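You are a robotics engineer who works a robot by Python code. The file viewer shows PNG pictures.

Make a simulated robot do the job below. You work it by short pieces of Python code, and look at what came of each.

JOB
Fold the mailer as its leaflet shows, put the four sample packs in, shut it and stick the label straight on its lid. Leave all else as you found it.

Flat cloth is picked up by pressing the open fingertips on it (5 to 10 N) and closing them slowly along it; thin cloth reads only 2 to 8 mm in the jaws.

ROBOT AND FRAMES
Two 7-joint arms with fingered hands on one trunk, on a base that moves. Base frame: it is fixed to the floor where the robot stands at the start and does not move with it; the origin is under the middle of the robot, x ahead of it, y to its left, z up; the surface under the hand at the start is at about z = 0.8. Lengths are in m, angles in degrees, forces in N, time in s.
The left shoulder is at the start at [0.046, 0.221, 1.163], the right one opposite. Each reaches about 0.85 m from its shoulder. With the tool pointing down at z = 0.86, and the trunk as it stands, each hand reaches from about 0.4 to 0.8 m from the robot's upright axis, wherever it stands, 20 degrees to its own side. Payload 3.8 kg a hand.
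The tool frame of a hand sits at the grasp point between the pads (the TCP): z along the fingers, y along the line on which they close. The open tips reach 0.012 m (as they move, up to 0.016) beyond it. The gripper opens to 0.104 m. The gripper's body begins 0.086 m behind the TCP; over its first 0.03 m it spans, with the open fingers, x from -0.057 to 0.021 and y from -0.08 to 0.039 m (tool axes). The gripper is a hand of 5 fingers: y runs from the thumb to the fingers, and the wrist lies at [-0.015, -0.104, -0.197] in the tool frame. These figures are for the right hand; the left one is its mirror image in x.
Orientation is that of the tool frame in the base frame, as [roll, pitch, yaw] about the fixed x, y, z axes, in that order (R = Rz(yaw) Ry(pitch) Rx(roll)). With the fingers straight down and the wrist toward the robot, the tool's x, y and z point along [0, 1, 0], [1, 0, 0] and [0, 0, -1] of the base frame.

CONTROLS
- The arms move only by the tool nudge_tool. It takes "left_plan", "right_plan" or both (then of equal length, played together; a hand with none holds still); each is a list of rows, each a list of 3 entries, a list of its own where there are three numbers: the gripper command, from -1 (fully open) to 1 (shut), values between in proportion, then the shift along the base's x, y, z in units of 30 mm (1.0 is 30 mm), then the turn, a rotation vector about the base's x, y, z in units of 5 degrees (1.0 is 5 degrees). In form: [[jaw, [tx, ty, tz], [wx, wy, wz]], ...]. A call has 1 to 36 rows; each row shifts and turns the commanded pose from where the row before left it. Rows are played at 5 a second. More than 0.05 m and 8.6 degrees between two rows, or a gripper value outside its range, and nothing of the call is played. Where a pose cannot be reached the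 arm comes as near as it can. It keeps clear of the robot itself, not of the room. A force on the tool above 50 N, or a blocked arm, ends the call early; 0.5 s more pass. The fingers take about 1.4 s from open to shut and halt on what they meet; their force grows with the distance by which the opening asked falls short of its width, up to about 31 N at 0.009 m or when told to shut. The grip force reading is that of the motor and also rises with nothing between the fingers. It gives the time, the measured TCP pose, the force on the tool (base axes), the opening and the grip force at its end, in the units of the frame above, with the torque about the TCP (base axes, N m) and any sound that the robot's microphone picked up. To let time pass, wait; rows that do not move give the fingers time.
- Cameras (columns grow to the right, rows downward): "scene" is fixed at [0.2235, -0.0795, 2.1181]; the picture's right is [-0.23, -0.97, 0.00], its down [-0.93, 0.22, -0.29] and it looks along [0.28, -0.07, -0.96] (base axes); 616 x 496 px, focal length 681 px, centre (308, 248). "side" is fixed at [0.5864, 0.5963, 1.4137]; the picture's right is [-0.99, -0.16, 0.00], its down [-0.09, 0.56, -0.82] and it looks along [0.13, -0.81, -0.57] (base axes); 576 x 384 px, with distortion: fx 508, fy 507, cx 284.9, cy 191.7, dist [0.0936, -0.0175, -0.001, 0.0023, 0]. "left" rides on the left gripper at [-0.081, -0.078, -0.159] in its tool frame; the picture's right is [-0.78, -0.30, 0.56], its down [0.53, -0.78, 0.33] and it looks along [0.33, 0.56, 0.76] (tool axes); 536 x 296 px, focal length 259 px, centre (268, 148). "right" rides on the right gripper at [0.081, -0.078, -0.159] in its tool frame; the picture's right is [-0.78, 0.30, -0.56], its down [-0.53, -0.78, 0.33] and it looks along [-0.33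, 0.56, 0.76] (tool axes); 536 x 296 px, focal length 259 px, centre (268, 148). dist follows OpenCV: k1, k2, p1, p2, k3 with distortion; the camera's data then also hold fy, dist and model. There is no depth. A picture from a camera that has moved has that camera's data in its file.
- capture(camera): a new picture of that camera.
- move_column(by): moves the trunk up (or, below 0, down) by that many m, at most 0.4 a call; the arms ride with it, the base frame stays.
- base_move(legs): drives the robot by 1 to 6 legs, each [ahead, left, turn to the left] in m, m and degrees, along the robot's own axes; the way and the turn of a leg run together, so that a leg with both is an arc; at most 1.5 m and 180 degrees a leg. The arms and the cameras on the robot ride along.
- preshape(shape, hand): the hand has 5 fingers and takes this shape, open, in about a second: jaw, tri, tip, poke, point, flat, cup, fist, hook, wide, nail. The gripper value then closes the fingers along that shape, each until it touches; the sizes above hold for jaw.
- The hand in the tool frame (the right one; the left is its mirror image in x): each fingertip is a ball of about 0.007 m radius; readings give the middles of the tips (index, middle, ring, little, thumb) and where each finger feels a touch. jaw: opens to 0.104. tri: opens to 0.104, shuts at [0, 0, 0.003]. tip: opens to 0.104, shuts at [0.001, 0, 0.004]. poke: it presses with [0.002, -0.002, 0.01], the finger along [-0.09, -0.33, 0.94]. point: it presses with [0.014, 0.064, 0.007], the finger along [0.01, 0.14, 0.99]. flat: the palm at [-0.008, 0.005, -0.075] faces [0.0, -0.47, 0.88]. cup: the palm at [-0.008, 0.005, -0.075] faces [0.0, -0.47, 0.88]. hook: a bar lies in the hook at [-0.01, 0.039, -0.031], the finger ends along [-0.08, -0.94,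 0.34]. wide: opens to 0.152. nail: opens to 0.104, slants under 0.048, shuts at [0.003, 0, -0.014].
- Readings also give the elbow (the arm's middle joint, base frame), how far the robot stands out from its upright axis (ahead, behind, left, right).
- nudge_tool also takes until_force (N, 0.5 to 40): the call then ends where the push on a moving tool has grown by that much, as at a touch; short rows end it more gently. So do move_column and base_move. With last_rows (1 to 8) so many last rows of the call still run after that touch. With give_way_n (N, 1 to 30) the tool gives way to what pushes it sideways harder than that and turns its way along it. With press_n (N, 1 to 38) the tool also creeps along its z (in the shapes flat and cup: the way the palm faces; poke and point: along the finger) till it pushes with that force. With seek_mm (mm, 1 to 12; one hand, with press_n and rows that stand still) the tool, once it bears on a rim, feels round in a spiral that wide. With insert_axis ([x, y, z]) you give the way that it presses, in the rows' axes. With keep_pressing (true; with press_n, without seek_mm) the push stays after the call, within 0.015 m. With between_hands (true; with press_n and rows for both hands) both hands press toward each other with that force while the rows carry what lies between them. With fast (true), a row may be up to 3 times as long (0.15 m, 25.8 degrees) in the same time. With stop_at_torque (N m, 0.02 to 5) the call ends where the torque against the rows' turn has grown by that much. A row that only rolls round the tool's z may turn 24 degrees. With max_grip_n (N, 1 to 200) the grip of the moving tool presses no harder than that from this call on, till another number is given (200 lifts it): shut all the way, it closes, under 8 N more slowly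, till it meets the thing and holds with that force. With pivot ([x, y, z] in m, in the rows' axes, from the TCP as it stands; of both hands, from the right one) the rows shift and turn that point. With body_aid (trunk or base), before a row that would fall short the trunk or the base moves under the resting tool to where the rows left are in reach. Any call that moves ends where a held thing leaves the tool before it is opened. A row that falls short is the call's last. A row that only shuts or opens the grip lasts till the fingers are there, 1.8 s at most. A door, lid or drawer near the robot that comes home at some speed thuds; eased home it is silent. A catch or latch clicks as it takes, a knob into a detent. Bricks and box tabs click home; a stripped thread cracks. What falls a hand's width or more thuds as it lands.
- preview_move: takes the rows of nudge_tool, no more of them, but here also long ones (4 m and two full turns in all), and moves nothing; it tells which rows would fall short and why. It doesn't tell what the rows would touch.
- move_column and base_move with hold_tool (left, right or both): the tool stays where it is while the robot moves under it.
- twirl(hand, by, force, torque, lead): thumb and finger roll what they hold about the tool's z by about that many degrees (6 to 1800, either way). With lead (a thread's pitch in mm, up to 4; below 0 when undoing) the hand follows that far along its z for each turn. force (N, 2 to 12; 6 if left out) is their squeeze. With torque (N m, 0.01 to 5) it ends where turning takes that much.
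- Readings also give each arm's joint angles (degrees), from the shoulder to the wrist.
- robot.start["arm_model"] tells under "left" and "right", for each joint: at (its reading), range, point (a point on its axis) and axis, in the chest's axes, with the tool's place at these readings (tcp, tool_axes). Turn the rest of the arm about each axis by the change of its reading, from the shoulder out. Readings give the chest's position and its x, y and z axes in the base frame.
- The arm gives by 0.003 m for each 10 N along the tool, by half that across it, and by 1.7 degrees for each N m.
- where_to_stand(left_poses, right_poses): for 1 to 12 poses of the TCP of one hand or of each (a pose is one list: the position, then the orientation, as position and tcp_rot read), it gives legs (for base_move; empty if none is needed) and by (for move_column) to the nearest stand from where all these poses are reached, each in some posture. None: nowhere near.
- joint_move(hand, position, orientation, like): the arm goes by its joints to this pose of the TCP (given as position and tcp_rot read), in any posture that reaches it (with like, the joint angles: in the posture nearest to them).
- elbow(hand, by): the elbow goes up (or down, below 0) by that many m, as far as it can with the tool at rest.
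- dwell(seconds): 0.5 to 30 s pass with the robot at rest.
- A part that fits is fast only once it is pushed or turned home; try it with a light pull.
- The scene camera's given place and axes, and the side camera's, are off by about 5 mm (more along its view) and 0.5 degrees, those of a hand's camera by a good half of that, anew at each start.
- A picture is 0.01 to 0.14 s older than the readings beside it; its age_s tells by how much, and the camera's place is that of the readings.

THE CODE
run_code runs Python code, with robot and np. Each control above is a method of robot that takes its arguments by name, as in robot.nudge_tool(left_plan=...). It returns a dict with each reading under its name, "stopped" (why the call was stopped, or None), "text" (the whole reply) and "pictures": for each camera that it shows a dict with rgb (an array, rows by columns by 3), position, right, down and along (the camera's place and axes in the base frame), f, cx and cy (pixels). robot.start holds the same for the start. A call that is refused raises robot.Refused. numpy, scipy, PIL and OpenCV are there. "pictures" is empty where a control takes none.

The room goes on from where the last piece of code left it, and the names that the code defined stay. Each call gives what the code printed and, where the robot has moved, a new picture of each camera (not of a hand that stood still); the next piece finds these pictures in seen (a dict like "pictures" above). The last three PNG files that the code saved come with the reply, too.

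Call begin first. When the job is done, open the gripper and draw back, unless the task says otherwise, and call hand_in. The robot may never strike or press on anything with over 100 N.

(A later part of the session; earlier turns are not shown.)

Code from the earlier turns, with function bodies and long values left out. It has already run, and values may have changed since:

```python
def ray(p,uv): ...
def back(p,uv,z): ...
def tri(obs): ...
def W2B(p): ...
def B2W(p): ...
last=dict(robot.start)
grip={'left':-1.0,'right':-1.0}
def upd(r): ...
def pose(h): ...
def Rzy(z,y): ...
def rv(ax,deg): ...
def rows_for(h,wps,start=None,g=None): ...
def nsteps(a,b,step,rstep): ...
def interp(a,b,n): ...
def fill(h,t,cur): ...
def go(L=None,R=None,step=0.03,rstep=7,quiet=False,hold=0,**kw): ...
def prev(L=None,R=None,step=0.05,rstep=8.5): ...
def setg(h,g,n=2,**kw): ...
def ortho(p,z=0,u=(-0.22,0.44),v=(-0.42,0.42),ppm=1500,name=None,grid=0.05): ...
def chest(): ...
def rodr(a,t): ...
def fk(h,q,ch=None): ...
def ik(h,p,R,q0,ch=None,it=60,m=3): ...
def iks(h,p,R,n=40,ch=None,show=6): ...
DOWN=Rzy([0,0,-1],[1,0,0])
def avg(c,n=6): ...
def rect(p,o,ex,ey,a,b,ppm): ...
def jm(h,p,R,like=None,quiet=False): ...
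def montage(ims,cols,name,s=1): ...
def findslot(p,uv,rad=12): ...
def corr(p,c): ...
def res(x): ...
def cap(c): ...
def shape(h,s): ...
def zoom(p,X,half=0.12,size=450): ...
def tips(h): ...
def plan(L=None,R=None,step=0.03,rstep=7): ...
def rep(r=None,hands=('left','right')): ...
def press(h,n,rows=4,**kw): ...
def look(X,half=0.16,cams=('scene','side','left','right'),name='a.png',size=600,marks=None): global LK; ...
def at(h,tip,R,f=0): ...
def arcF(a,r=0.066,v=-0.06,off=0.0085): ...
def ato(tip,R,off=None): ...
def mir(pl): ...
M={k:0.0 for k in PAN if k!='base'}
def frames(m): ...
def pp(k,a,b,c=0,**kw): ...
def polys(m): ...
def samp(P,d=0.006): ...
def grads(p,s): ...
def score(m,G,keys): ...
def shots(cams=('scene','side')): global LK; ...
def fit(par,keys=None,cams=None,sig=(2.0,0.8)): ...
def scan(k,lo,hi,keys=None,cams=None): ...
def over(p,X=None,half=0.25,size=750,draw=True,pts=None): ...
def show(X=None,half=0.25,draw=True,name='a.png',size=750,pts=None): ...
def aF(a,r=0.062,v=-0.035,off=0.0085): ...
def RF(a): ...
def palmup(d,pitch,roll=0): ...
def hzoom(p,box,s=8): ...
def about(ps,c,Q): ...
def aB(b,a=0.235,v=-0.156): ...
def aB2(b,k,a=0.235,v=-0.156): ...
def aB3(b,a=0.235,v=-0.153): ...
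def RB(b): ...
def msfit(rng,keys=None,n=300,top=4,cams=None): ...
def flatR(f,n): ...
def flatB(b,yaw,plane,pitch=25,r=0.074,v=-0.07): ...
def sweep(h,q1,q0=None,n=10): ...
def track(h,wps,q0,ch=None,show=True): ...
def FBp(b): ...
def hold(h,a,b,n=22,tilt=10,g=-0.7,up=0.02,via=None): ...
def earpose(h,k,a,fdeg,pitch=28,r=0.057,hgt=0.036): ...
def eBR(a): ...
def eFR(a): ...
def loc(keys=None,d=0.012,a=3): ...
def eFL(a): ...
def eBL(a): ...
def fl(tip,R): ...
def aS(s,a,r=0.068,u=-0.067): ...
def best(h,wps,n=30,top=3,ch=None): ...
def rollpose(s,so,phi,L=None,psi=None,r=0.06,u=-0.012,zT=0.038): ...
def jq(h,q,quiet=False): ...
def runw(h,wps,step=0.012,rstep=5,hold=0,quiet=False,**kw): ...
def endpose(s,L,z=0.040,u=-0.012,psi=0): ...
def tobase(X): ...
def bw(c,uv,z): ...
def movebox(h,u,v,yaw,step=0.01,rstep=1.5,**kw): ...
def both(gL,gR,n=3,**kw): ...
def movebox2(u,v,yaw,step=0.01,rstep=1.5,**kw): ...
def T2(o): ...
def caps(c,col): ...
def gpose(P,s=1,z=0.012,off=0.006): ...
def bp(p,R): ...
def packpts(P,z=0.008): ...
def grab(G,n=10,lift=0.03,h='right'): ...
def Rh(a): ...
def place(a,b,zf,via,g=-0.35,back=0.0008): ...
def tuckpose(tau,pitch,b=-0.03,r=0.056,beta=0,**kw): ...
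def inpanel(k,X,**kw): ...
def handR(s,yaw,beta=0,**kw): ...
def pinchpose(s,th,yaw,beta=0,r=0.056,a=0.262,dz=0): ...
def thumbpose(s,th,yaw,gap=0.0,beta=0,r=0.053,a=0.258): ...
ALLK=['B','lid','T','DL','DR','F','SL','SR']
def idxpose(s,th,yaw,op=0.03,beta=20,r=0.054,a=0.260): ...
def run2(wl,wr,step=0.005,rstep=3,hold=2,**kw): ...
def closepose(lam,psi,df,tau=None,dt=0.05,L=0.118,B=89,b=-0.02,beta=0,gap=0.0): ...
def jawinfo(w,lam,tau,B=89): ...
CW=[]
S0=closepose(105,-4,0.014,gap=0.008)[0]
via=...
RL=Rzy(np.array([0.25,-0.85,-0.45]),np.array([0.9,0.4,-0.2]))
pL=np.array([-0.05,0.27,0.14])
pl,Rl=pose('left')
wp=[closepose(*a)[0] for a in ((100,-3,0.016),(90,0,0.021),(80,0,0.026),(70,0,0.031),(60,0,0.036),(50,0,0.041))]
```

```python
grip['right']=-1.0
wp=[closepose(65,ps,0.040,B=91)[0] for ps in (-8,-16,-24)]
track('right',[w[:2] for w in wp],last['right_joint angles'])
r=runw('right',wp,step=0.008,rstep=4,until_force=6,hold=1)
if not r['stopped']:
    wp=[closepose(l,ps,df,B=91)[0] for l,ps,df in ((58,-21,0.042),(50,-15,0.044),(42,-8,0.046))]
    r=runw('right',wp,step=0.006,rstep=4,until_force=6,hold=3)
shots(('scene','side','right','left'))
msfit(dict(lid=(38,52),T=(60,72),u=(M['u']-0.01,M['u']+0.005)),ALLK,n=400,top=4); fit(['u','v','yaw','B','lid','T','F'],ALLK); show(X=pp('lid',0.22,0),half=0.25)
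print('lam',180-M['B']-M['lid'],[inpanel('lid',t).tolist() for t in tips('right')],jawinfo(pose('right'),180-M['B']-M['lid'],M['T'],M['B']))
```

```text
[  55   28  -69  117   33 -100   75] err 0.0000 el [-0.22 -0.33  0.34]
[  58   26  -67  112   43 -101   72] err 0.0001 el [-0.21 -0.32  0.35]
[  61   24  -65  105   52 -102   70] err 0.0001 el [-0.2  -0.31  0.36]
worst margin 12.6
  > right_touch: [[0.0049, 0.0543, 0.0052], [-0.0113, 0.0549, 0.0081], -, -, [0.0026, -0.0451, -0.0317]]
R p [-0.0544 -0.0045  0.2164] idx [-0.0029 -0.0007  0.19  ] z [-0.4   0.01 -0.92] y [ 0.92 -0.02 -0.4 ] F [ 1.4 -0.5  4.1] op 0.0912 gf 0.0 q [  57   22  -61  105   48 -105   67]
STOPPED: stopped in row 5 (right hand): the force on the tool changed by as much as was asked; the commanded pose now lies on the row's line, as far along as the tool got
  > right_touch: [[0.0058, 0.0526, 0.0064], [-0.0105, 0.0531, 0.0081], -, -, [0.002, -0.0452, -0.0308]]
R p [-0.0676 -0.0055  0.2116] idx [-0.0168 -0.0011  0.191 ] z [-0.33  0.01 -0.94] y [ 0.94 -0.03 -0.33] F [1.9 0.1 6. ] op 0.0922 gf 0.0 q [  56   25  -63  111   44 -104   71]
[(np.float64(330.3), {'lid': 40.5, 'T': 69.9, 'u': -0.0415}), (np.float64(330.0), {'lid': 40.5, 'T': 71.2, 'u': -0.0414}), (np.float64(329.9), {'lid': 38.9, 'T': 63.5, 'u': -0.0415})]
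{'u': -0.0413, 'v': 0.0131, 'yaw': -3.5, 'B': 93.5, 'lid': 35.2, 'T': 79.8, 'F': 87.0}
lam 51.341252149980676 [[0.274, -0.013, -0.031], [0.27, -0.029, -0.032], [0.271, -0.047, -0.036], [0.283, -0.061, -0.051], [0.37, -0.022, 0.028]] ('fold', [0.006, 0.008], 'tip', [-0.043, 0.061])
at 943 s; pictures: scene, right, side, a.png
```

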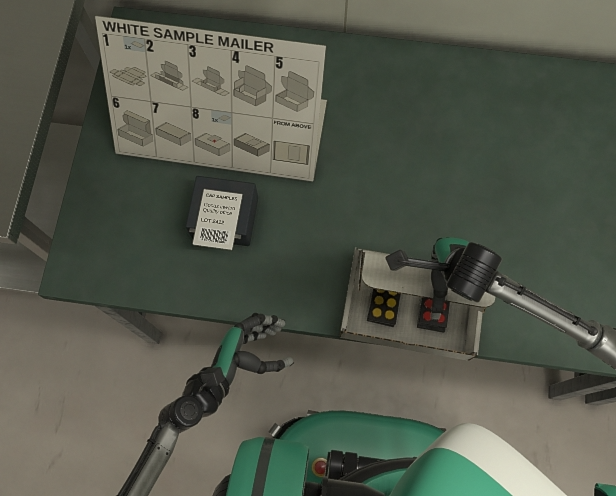

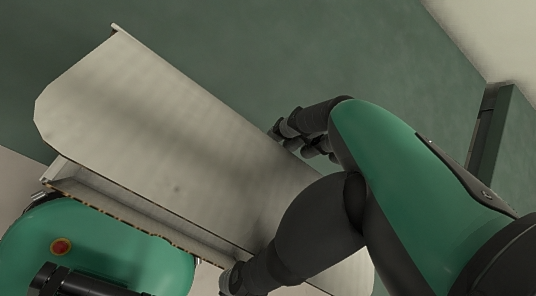

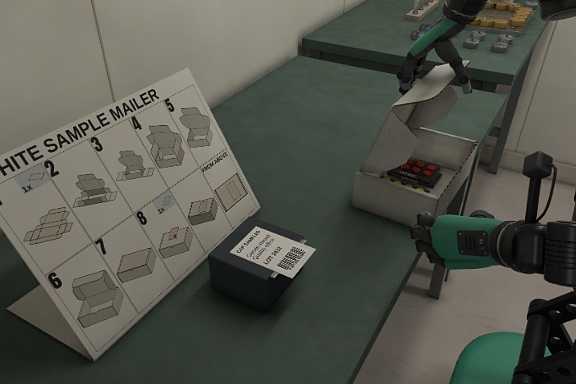

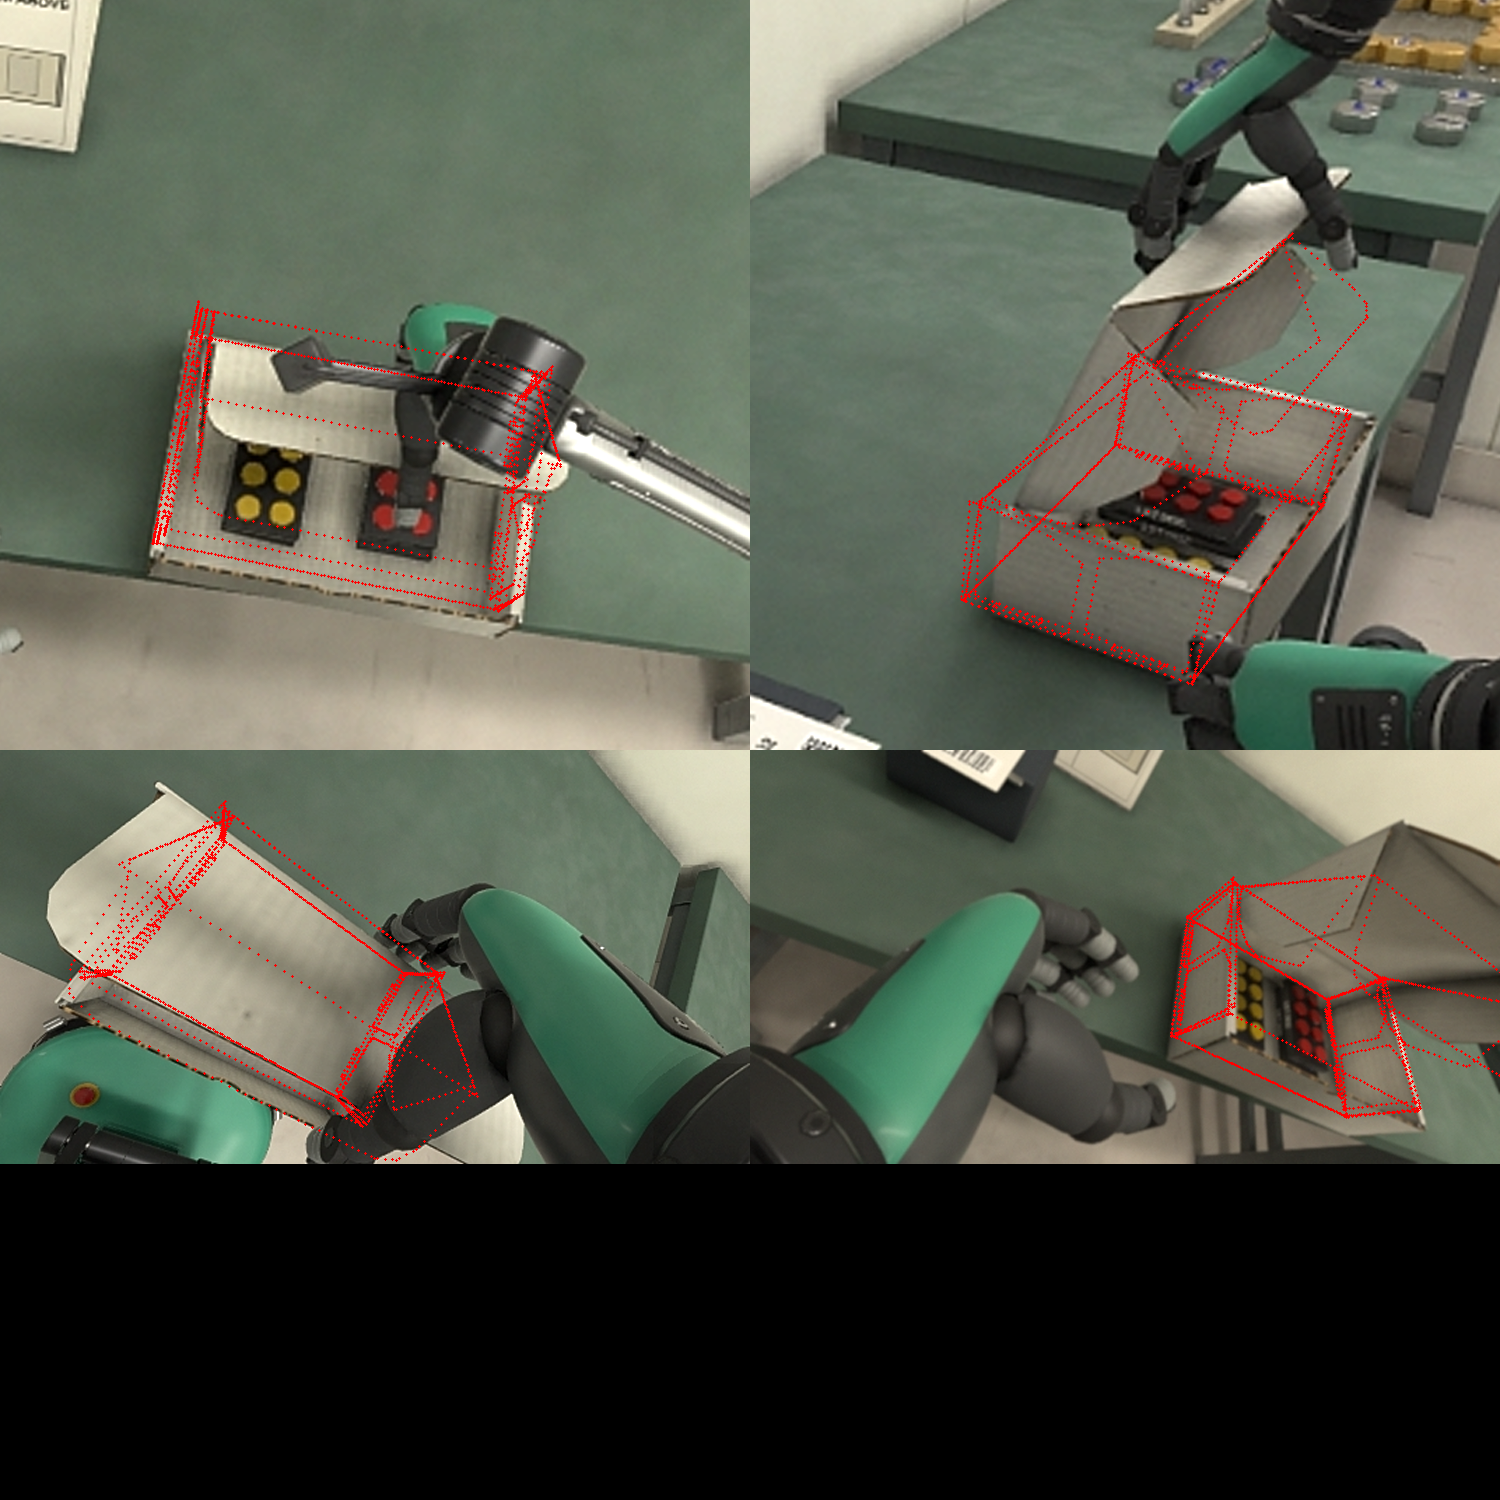

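```python
M.update(B=90,yaw=-3,v=0.014,F=88)
msfit(dict(u=(-0.07,-0.045),pitch=(-6,2),yaw=(-5,0),v=(0.008,0.018)),['F','SL','SR'],n=500,top=5)
msfit(dict(lid=(5,35),T=(20,70)),ALLK,n=400,top=4); fit(['u','v','yaw','pitch','B','lid','T'],ALLK); show(X=pp('lid',0.22,0),half=0.25)
print('lam',180-M['B']-M['lid'],[inpanel('lid',t).tolist() for t in tips('right')],jawinfo(pose('right'),180-M['B']-M['lid'],M['T'],M['B']))
```

```text
[(np.float64(235.1), {'u': -0.0644, 'pitch': 1.7, 'yaw': -2.5, 'v': 0.0155}), (np.float64(235.0), {'u': -0.0645, 'pitch': 1.8, 'yaw': -2.4, 'v': 0.0156}), (np.float64(235.0), {'u': -0.0645, 'pitch': 1.8, 'yaw': -2.4, 'v': 0.0156})]
[(np.float64(520.8), {'lid': 19.5, 'T': 48.8}), (np.float64(520.8), {'lid': 19.5, 'T': 48.8}), (np.float64(520.8), {'lid': 19.5, 'T': 48.8})]
{'u': -0.0629, 'v': 0.0151, 'yaw': -2.5, 'pitch': -0.6, 'B': 85.8, 'lid': 23.2, 'T': 47.6}
lam 70.9637403261004 [[0.272, -0.014, -0.002], [0.269, -0.031, -0.004], [0.272, -0.048, -0.007], [0.288, -0.063, -0.018], [0.345, -0.021, 0.085]] ('fold', [0.028, -0.027], 'tip', [-0.044, -0.032])
at 943 s; pictures: a.png
```

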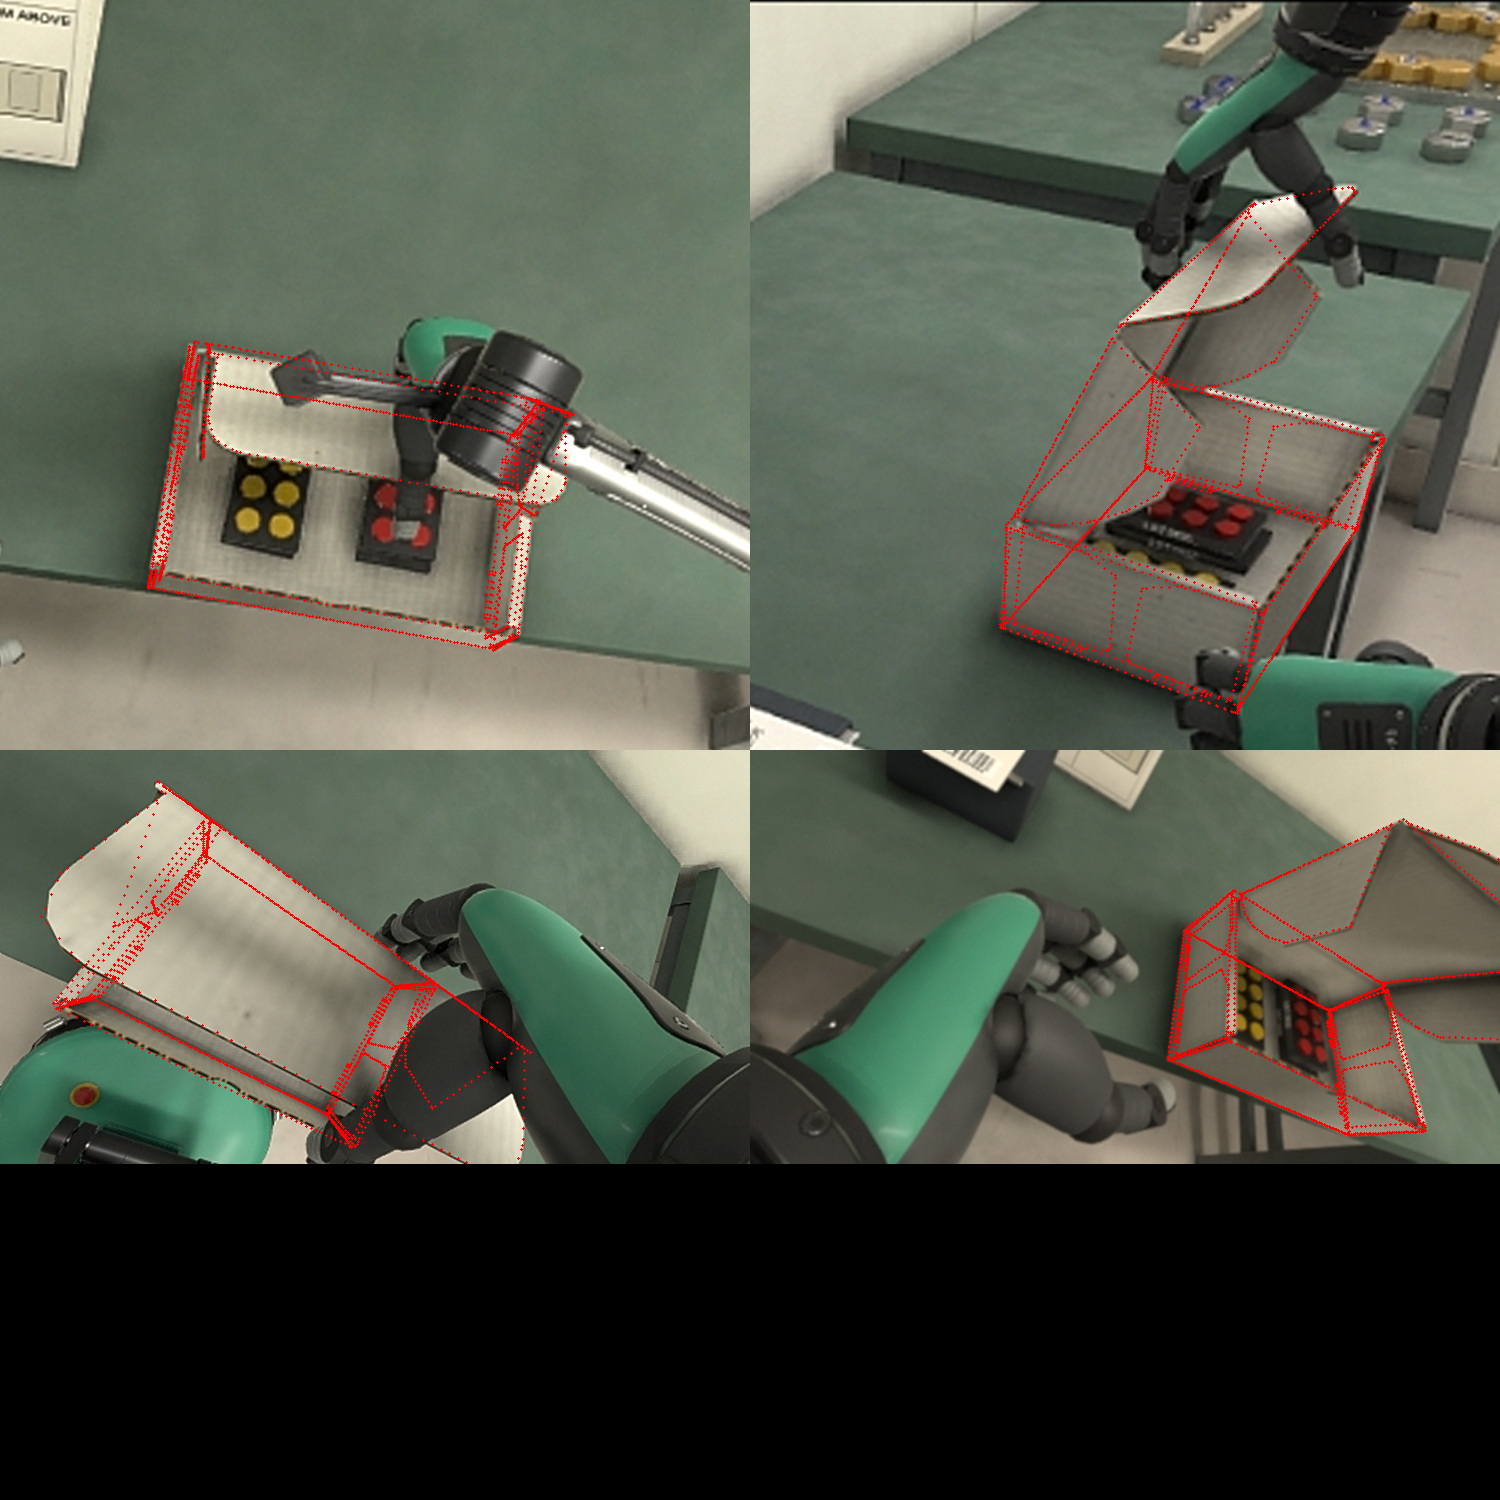

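```python
M['pitch']=0
wp=[closepose(l,ps,0.040,B=86)[0] for l,ps in ((78,-19,),(85,-21),(92,-25))]
grip['right']=-1.0
r=runw('right',wp,step=0.006,rstep=4,until_force=8,hold=1)
shape('right','wide'); rep(last,('right',)); print(last['right_fingertips'])
shots(('scene','side','right','left'))
msfit(dict(lid=(-15,10),T=(45,70),u=(-0.068,-0.045)),ALLK,n=500,top=4); fit(['u','v','yaw','B','lid','T'],ALLK); show(X=pp('lid',0.22,0),half=0.25)
print('lam',180-M['B']-M['lid'],[inpanel('lid',t).tolist() for t in tips('right')],jawinfo(pose('right'),180-M['B']-M['lid'],M['T'],M['B']))
```

```text
> right_touch: [[0.0063, 0.0453, 0.0073], -, -, -, [0.0019, -0.0444, -0.0314]]
R p [-0.0192 -0.0079  0.2199] idx [ 0.0224 -0.0041  0.1935] z [-0.45  0.01 -0.89] y [ 0.89 -0.03 -0.45] F [0.7 0.3 2.3] op 0.0905 gf 0.0 q [  60   20  -60   94   51 -104   62]
R p [-0.0196 -0.0068  0.2206] idx [ 0.0602 -0.0031  0.1958] z [-0.45  0.01 -0.89] y [ 0.89 -0.04 -0.45] Fm [ 0.1 -0.1 -0.5] op 0.1512 gf 0.0 q [  60   19  -60   94   51 -104   62]
[[0.0067, 0.0822, -0.0135], [-0.0116, 0.0817, -0.0126], [-0.0286, 0.0804, -0.0149], [-0.0443, 0.073, -0.0313], [0.0014, -0.0827, -0.0151]]
[(np.float64(535.4), {'lid': 8.4, 'T': 62.6, 'u': -0.0622}), (np.float64(535.4), {'lid': 8.4, 'T': 62.6, 'u': -0.0622}), (np.float64(535.4), {'lid': 8.4, 'T': 62.6, 'u': -0.0622})]
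{'u': -0.0617, 'v': 0.0135, 'yaw': -2.9, 'B': 83.8, 'lid': 11.7, 'T': 61.0}
lam 84.46252630634939 [[0.268, -0.01, -0.046], [0.268, -0.029, -0.045], [0.271, -0.046, -0.046], [0.289, -0.061, -0.048], [0.357, -0.017, 0.093]] ('fold', [0.02, -0.027], 'tip', [-0.053, -0.022])
at 948 s; pictures: scene, right, side, a.png
```

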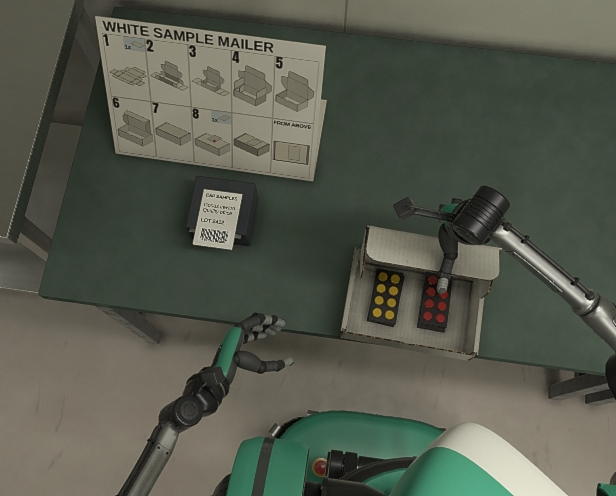

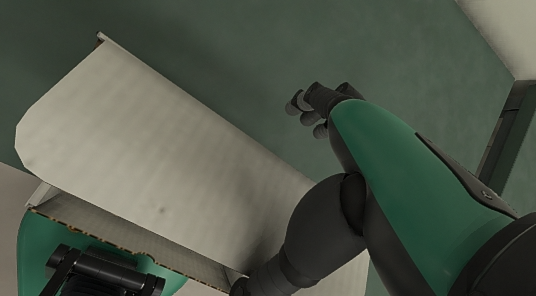

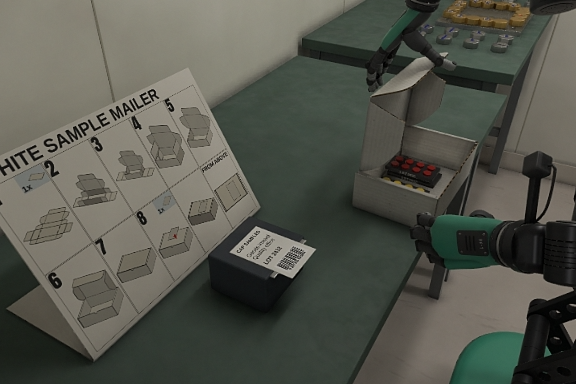

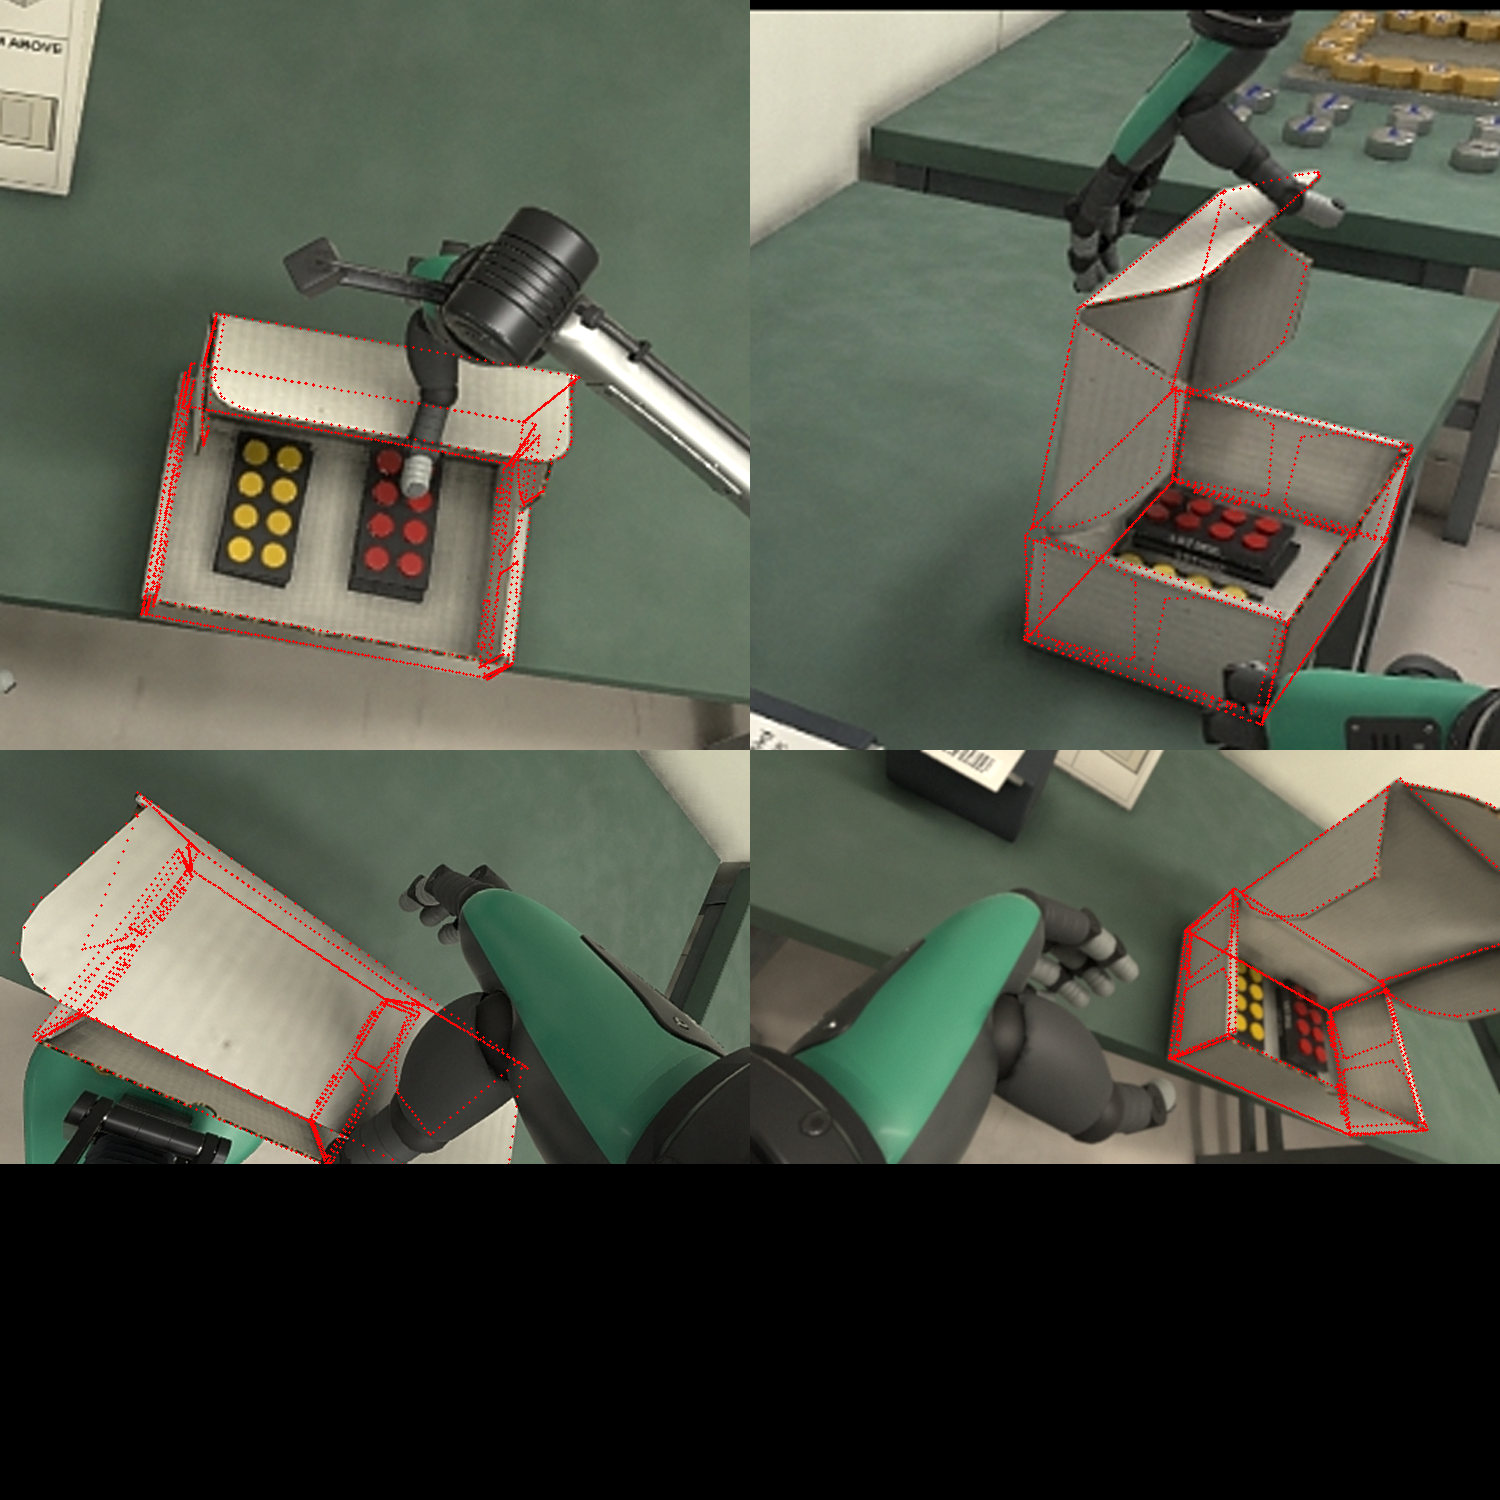

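```python
p,R=pose('right'); go(R=p+[0.01,0,0.06],quiet=True)
RP=Rzy(np.array([0.62,-0.62,-0.48]),np.array([0.707,0.707,0]))
grip['left']=0.85
P0=np.array([-0.185,-0.005,0.052]); 
wp=[(np.array([-0.20,0.14,0.09]),RP),(P0,RP)]
track('left',wp+[(P0+[0.06,0,0],RP)],last['left_joint angles'])
go(L=wp,until_force=4,hold=2)
print(tips('left'))
r=go(L=P0+[0.058,0,0],step=0.005,until_force=5,hold=1)
shots(('scene','side','right','left')); M.update(u=-0.03,yaw=-1)
msfit(dict(u=(-0.04,-0.02),yaw=(-5,4),v=(0.005,0.022)),ALLK,n=500,top=4); fit(['B','lid','T','DL','DR','F'],ALLK); show(X=pp('lid',0.22,0),half=0.25)
```

```text
[-61   0  -6 129  41   0  25] err 0.0000 el [-0.69  0.22  0.33]
[-53 -17 -21 111  32   9  13] err 0.0002 el [-0.66  0.13  0.31]
[-43 -20 -18 108  79   6 -34] err 0.0003 el [-0.62  0.12  0.27]
worst margin 3.0
  > left hand out of reach, approached as far as the arm can: row 7 (row 7: the arm would meet the robot's body; short by 0.012 m and 0.0 degrees)
L p [-0.193   0.0793  0.0746] idx [-0.1811  0.082   0.0778] z [ 0.62 -0.62 -0.48] y [ 0.71  0.71 -0.  ] F [-0.3  0.3  0.1] op 0.0075 gf 0.1 q [-42  28 -34 124 100  38 -21]
[[-0.1811  0.082   0.0778]
 [-0.1856  0.0885  0.0622]
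 [-0.1929  0.0961  0.0505]
 [-0.2064  0.1107  0.0429]
 [-0.1991  0.0688  0.073 ]]
  > left hand out of reach, approached as far as the arm can: row 1 (row 1: the arm would meet the robot's body; short by 0.005 m and 0.0 degrees)
L p [-0.193   0.0793  0.0745] idx [-0.1811  0.082   0.0777] z [ 0.62 -0.62 -0.48] y [ 0.71  0.71 -0.  ] F [-0.1  0.4  0.1] op 0.0075 gf 0.0 q [-42  28 -34 124 100  38 -21]
[(np.float64(561.9), {'u': -0.0619, 'yaw': -2.8, 'v': 0.0144}), (np.float64(561.9), {'u': -0.062, 'yaw': -2.8, 'v': 0.0144}), (np.float64(561.8), {'u': -0.062, 'yaw': -2.8, 'v': 0.0144})]
{'B': 86.3, 'lid': 7.9, 'T': 62.6, 'DL': 97.8, 'DR': 89.9, 'F': 88.3}
at 957 s; pictures: scene, right, left, side, a.png
```

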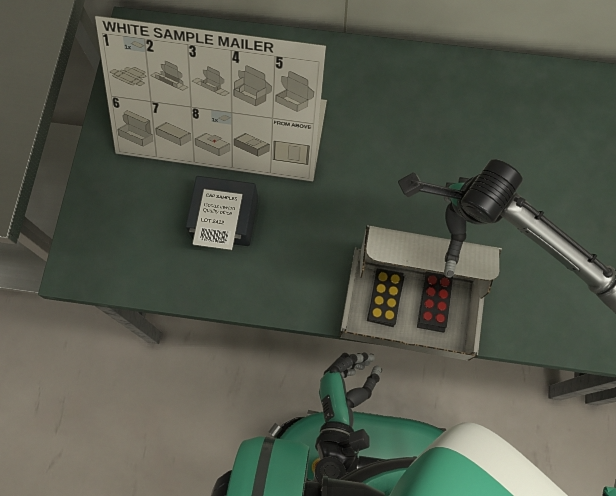

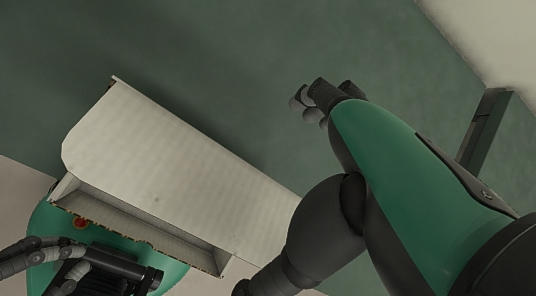

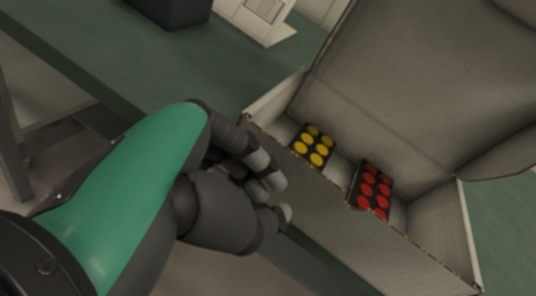

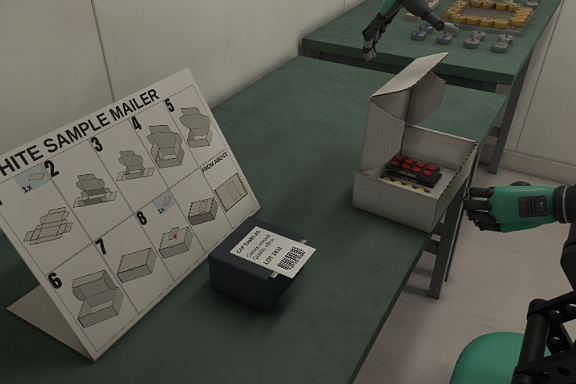

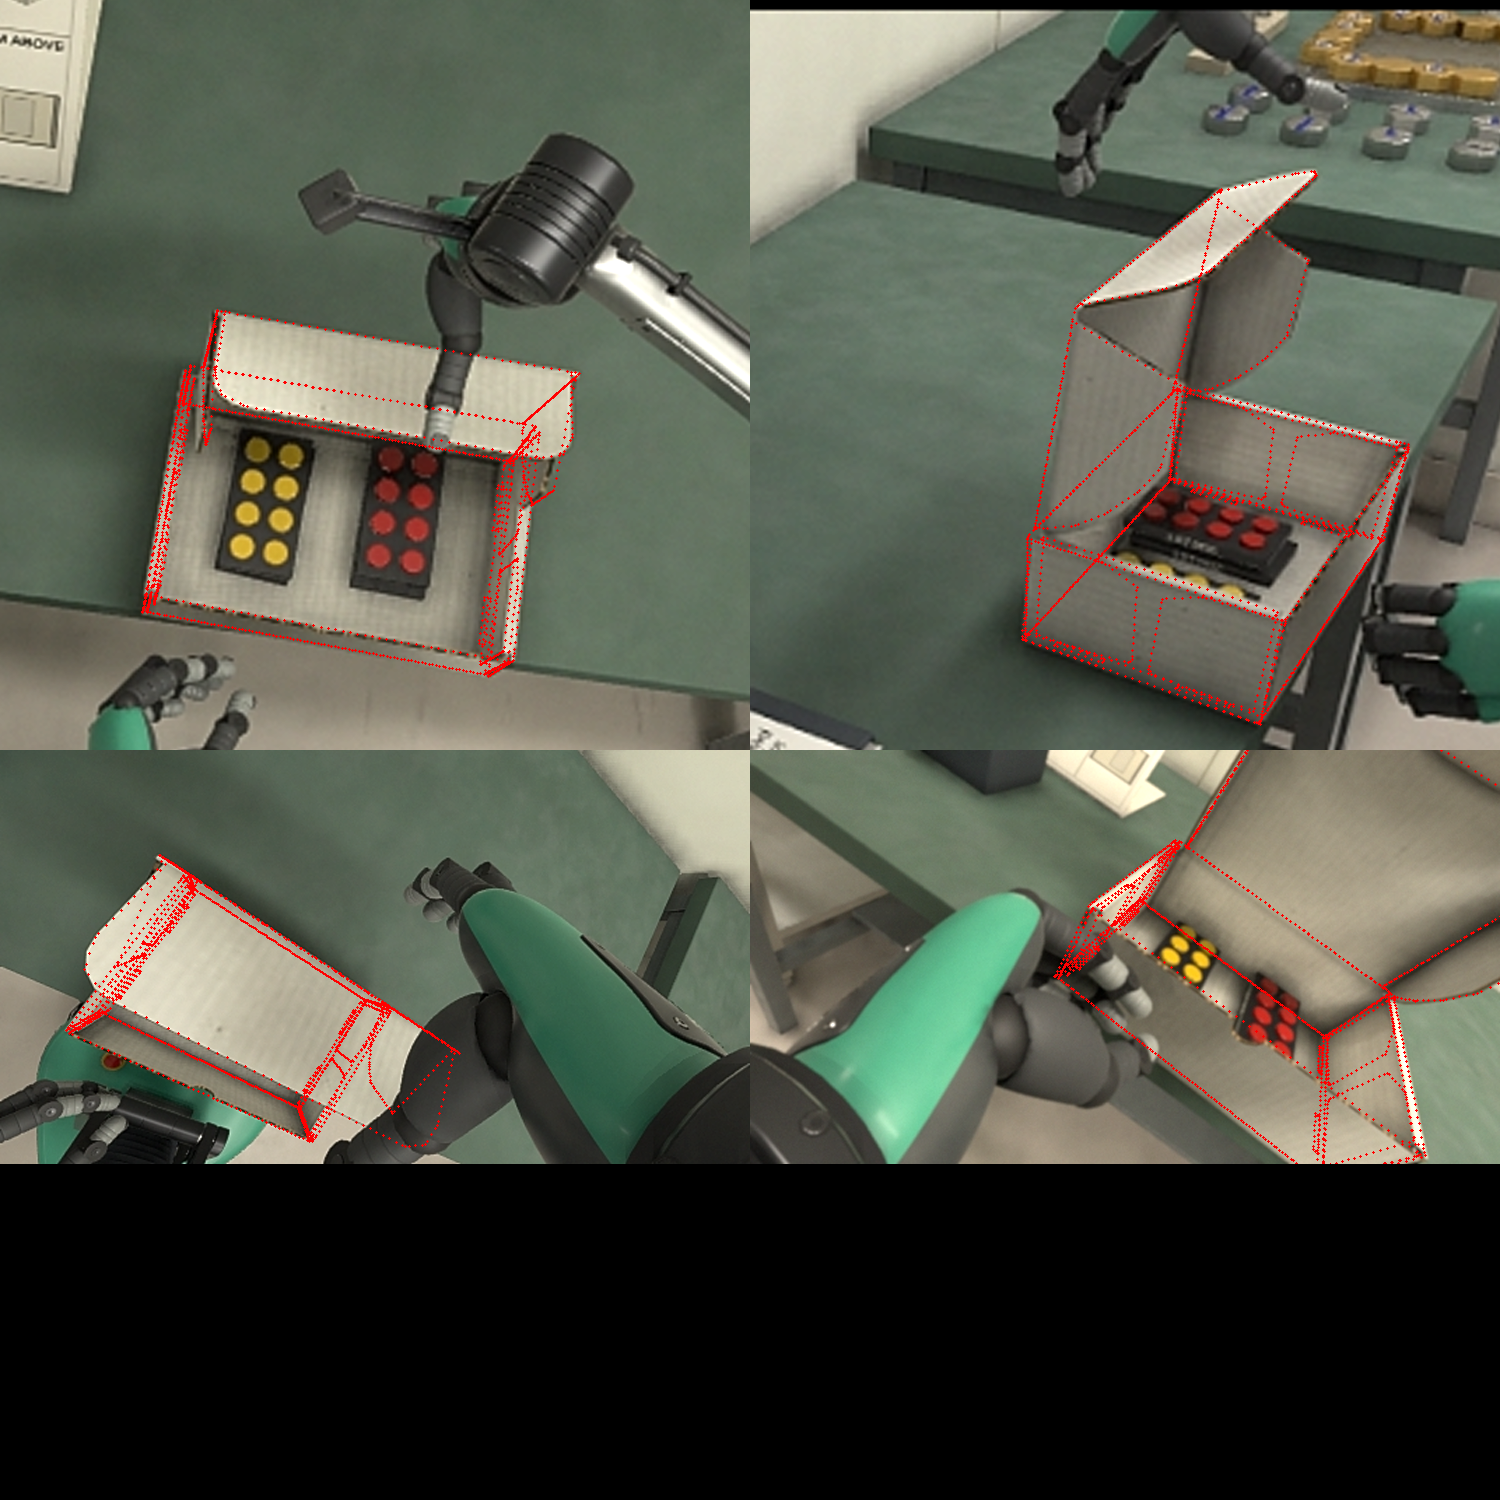

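```python
import inspect
print(M)
print(pose('left')); print(pose('right'))
print(grip)
```

```text
{'F': 88.2987144207604, 'B': 86.2726386135091, 'FL': 91.0, 'FR': 89.0, 'BL': 91, 'BR': 91, 'lid': 7.892770846123713, 'DL': 97.75530719014347, 'DR': 89.94572177371579, 'T': 62.55813861971144, 'SL': 90, 'SR': 90, 'sL': 90, 'sR': 90, 'IL': 90, 'IR': 90, 'u': -0.0619, 'v': 0.0144, 'yaw': -2.8, 'z': 0.0, 'pitch': 0, 'roll': 0, 'k0': 0.0, 'k1': 0.0, 'k2': 0.0, 'k3': 0.0}
(array([-0.193 ,  0.0793,  0.0745]), array([[-0.3429,  0.7057,  0.62  ],
       [ 0.3405,  0.7085, -0.6181],
       [-0.8755, -0.0008, -0.4833]]))
(array([-0.0084, -0.0055,  0.2807]), array([[ 0.0366,  0.8942, -0.4461],
       [ 0.9993, -0.0351,  0.0117],
       [-0.0052, -0.4462, -0.8949]]))
{'left': 0.85, 'right': -1.0}
at 957 s; pictures: none, as the robot has not moved
```

```python
shots(('scene','side','left','right'))
from PIL import Image
show()
ims=[Image.fromarray(LK[c]['rgb']) for c in ['scene','side','left','right']]
Wd=1232; can=Image.new('RGB',(1232,800))
can.paste(ims[0],(0,0)); can.paste(ims[1],(620,0)); can.paste(ims[2],(0,500)); can.paste(ims[3],(620,500))
can.save('b.png')
import dis
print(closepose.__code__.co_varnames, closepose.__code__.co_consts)
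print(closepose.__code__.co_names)
```

```text
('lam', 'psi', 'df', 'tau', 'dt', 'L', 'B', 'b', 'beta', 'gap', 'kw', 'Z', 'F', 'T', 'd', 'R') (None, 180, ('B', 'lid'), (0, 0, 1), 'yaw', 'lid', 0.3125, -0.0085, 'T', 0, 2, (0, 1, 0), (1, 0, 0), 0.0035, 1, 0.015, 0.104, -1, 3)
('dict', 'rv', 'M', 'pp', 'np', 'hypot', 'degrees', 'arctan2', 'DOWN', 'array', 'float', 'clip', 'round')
at 957 s; pictures: a.png, b.png
```

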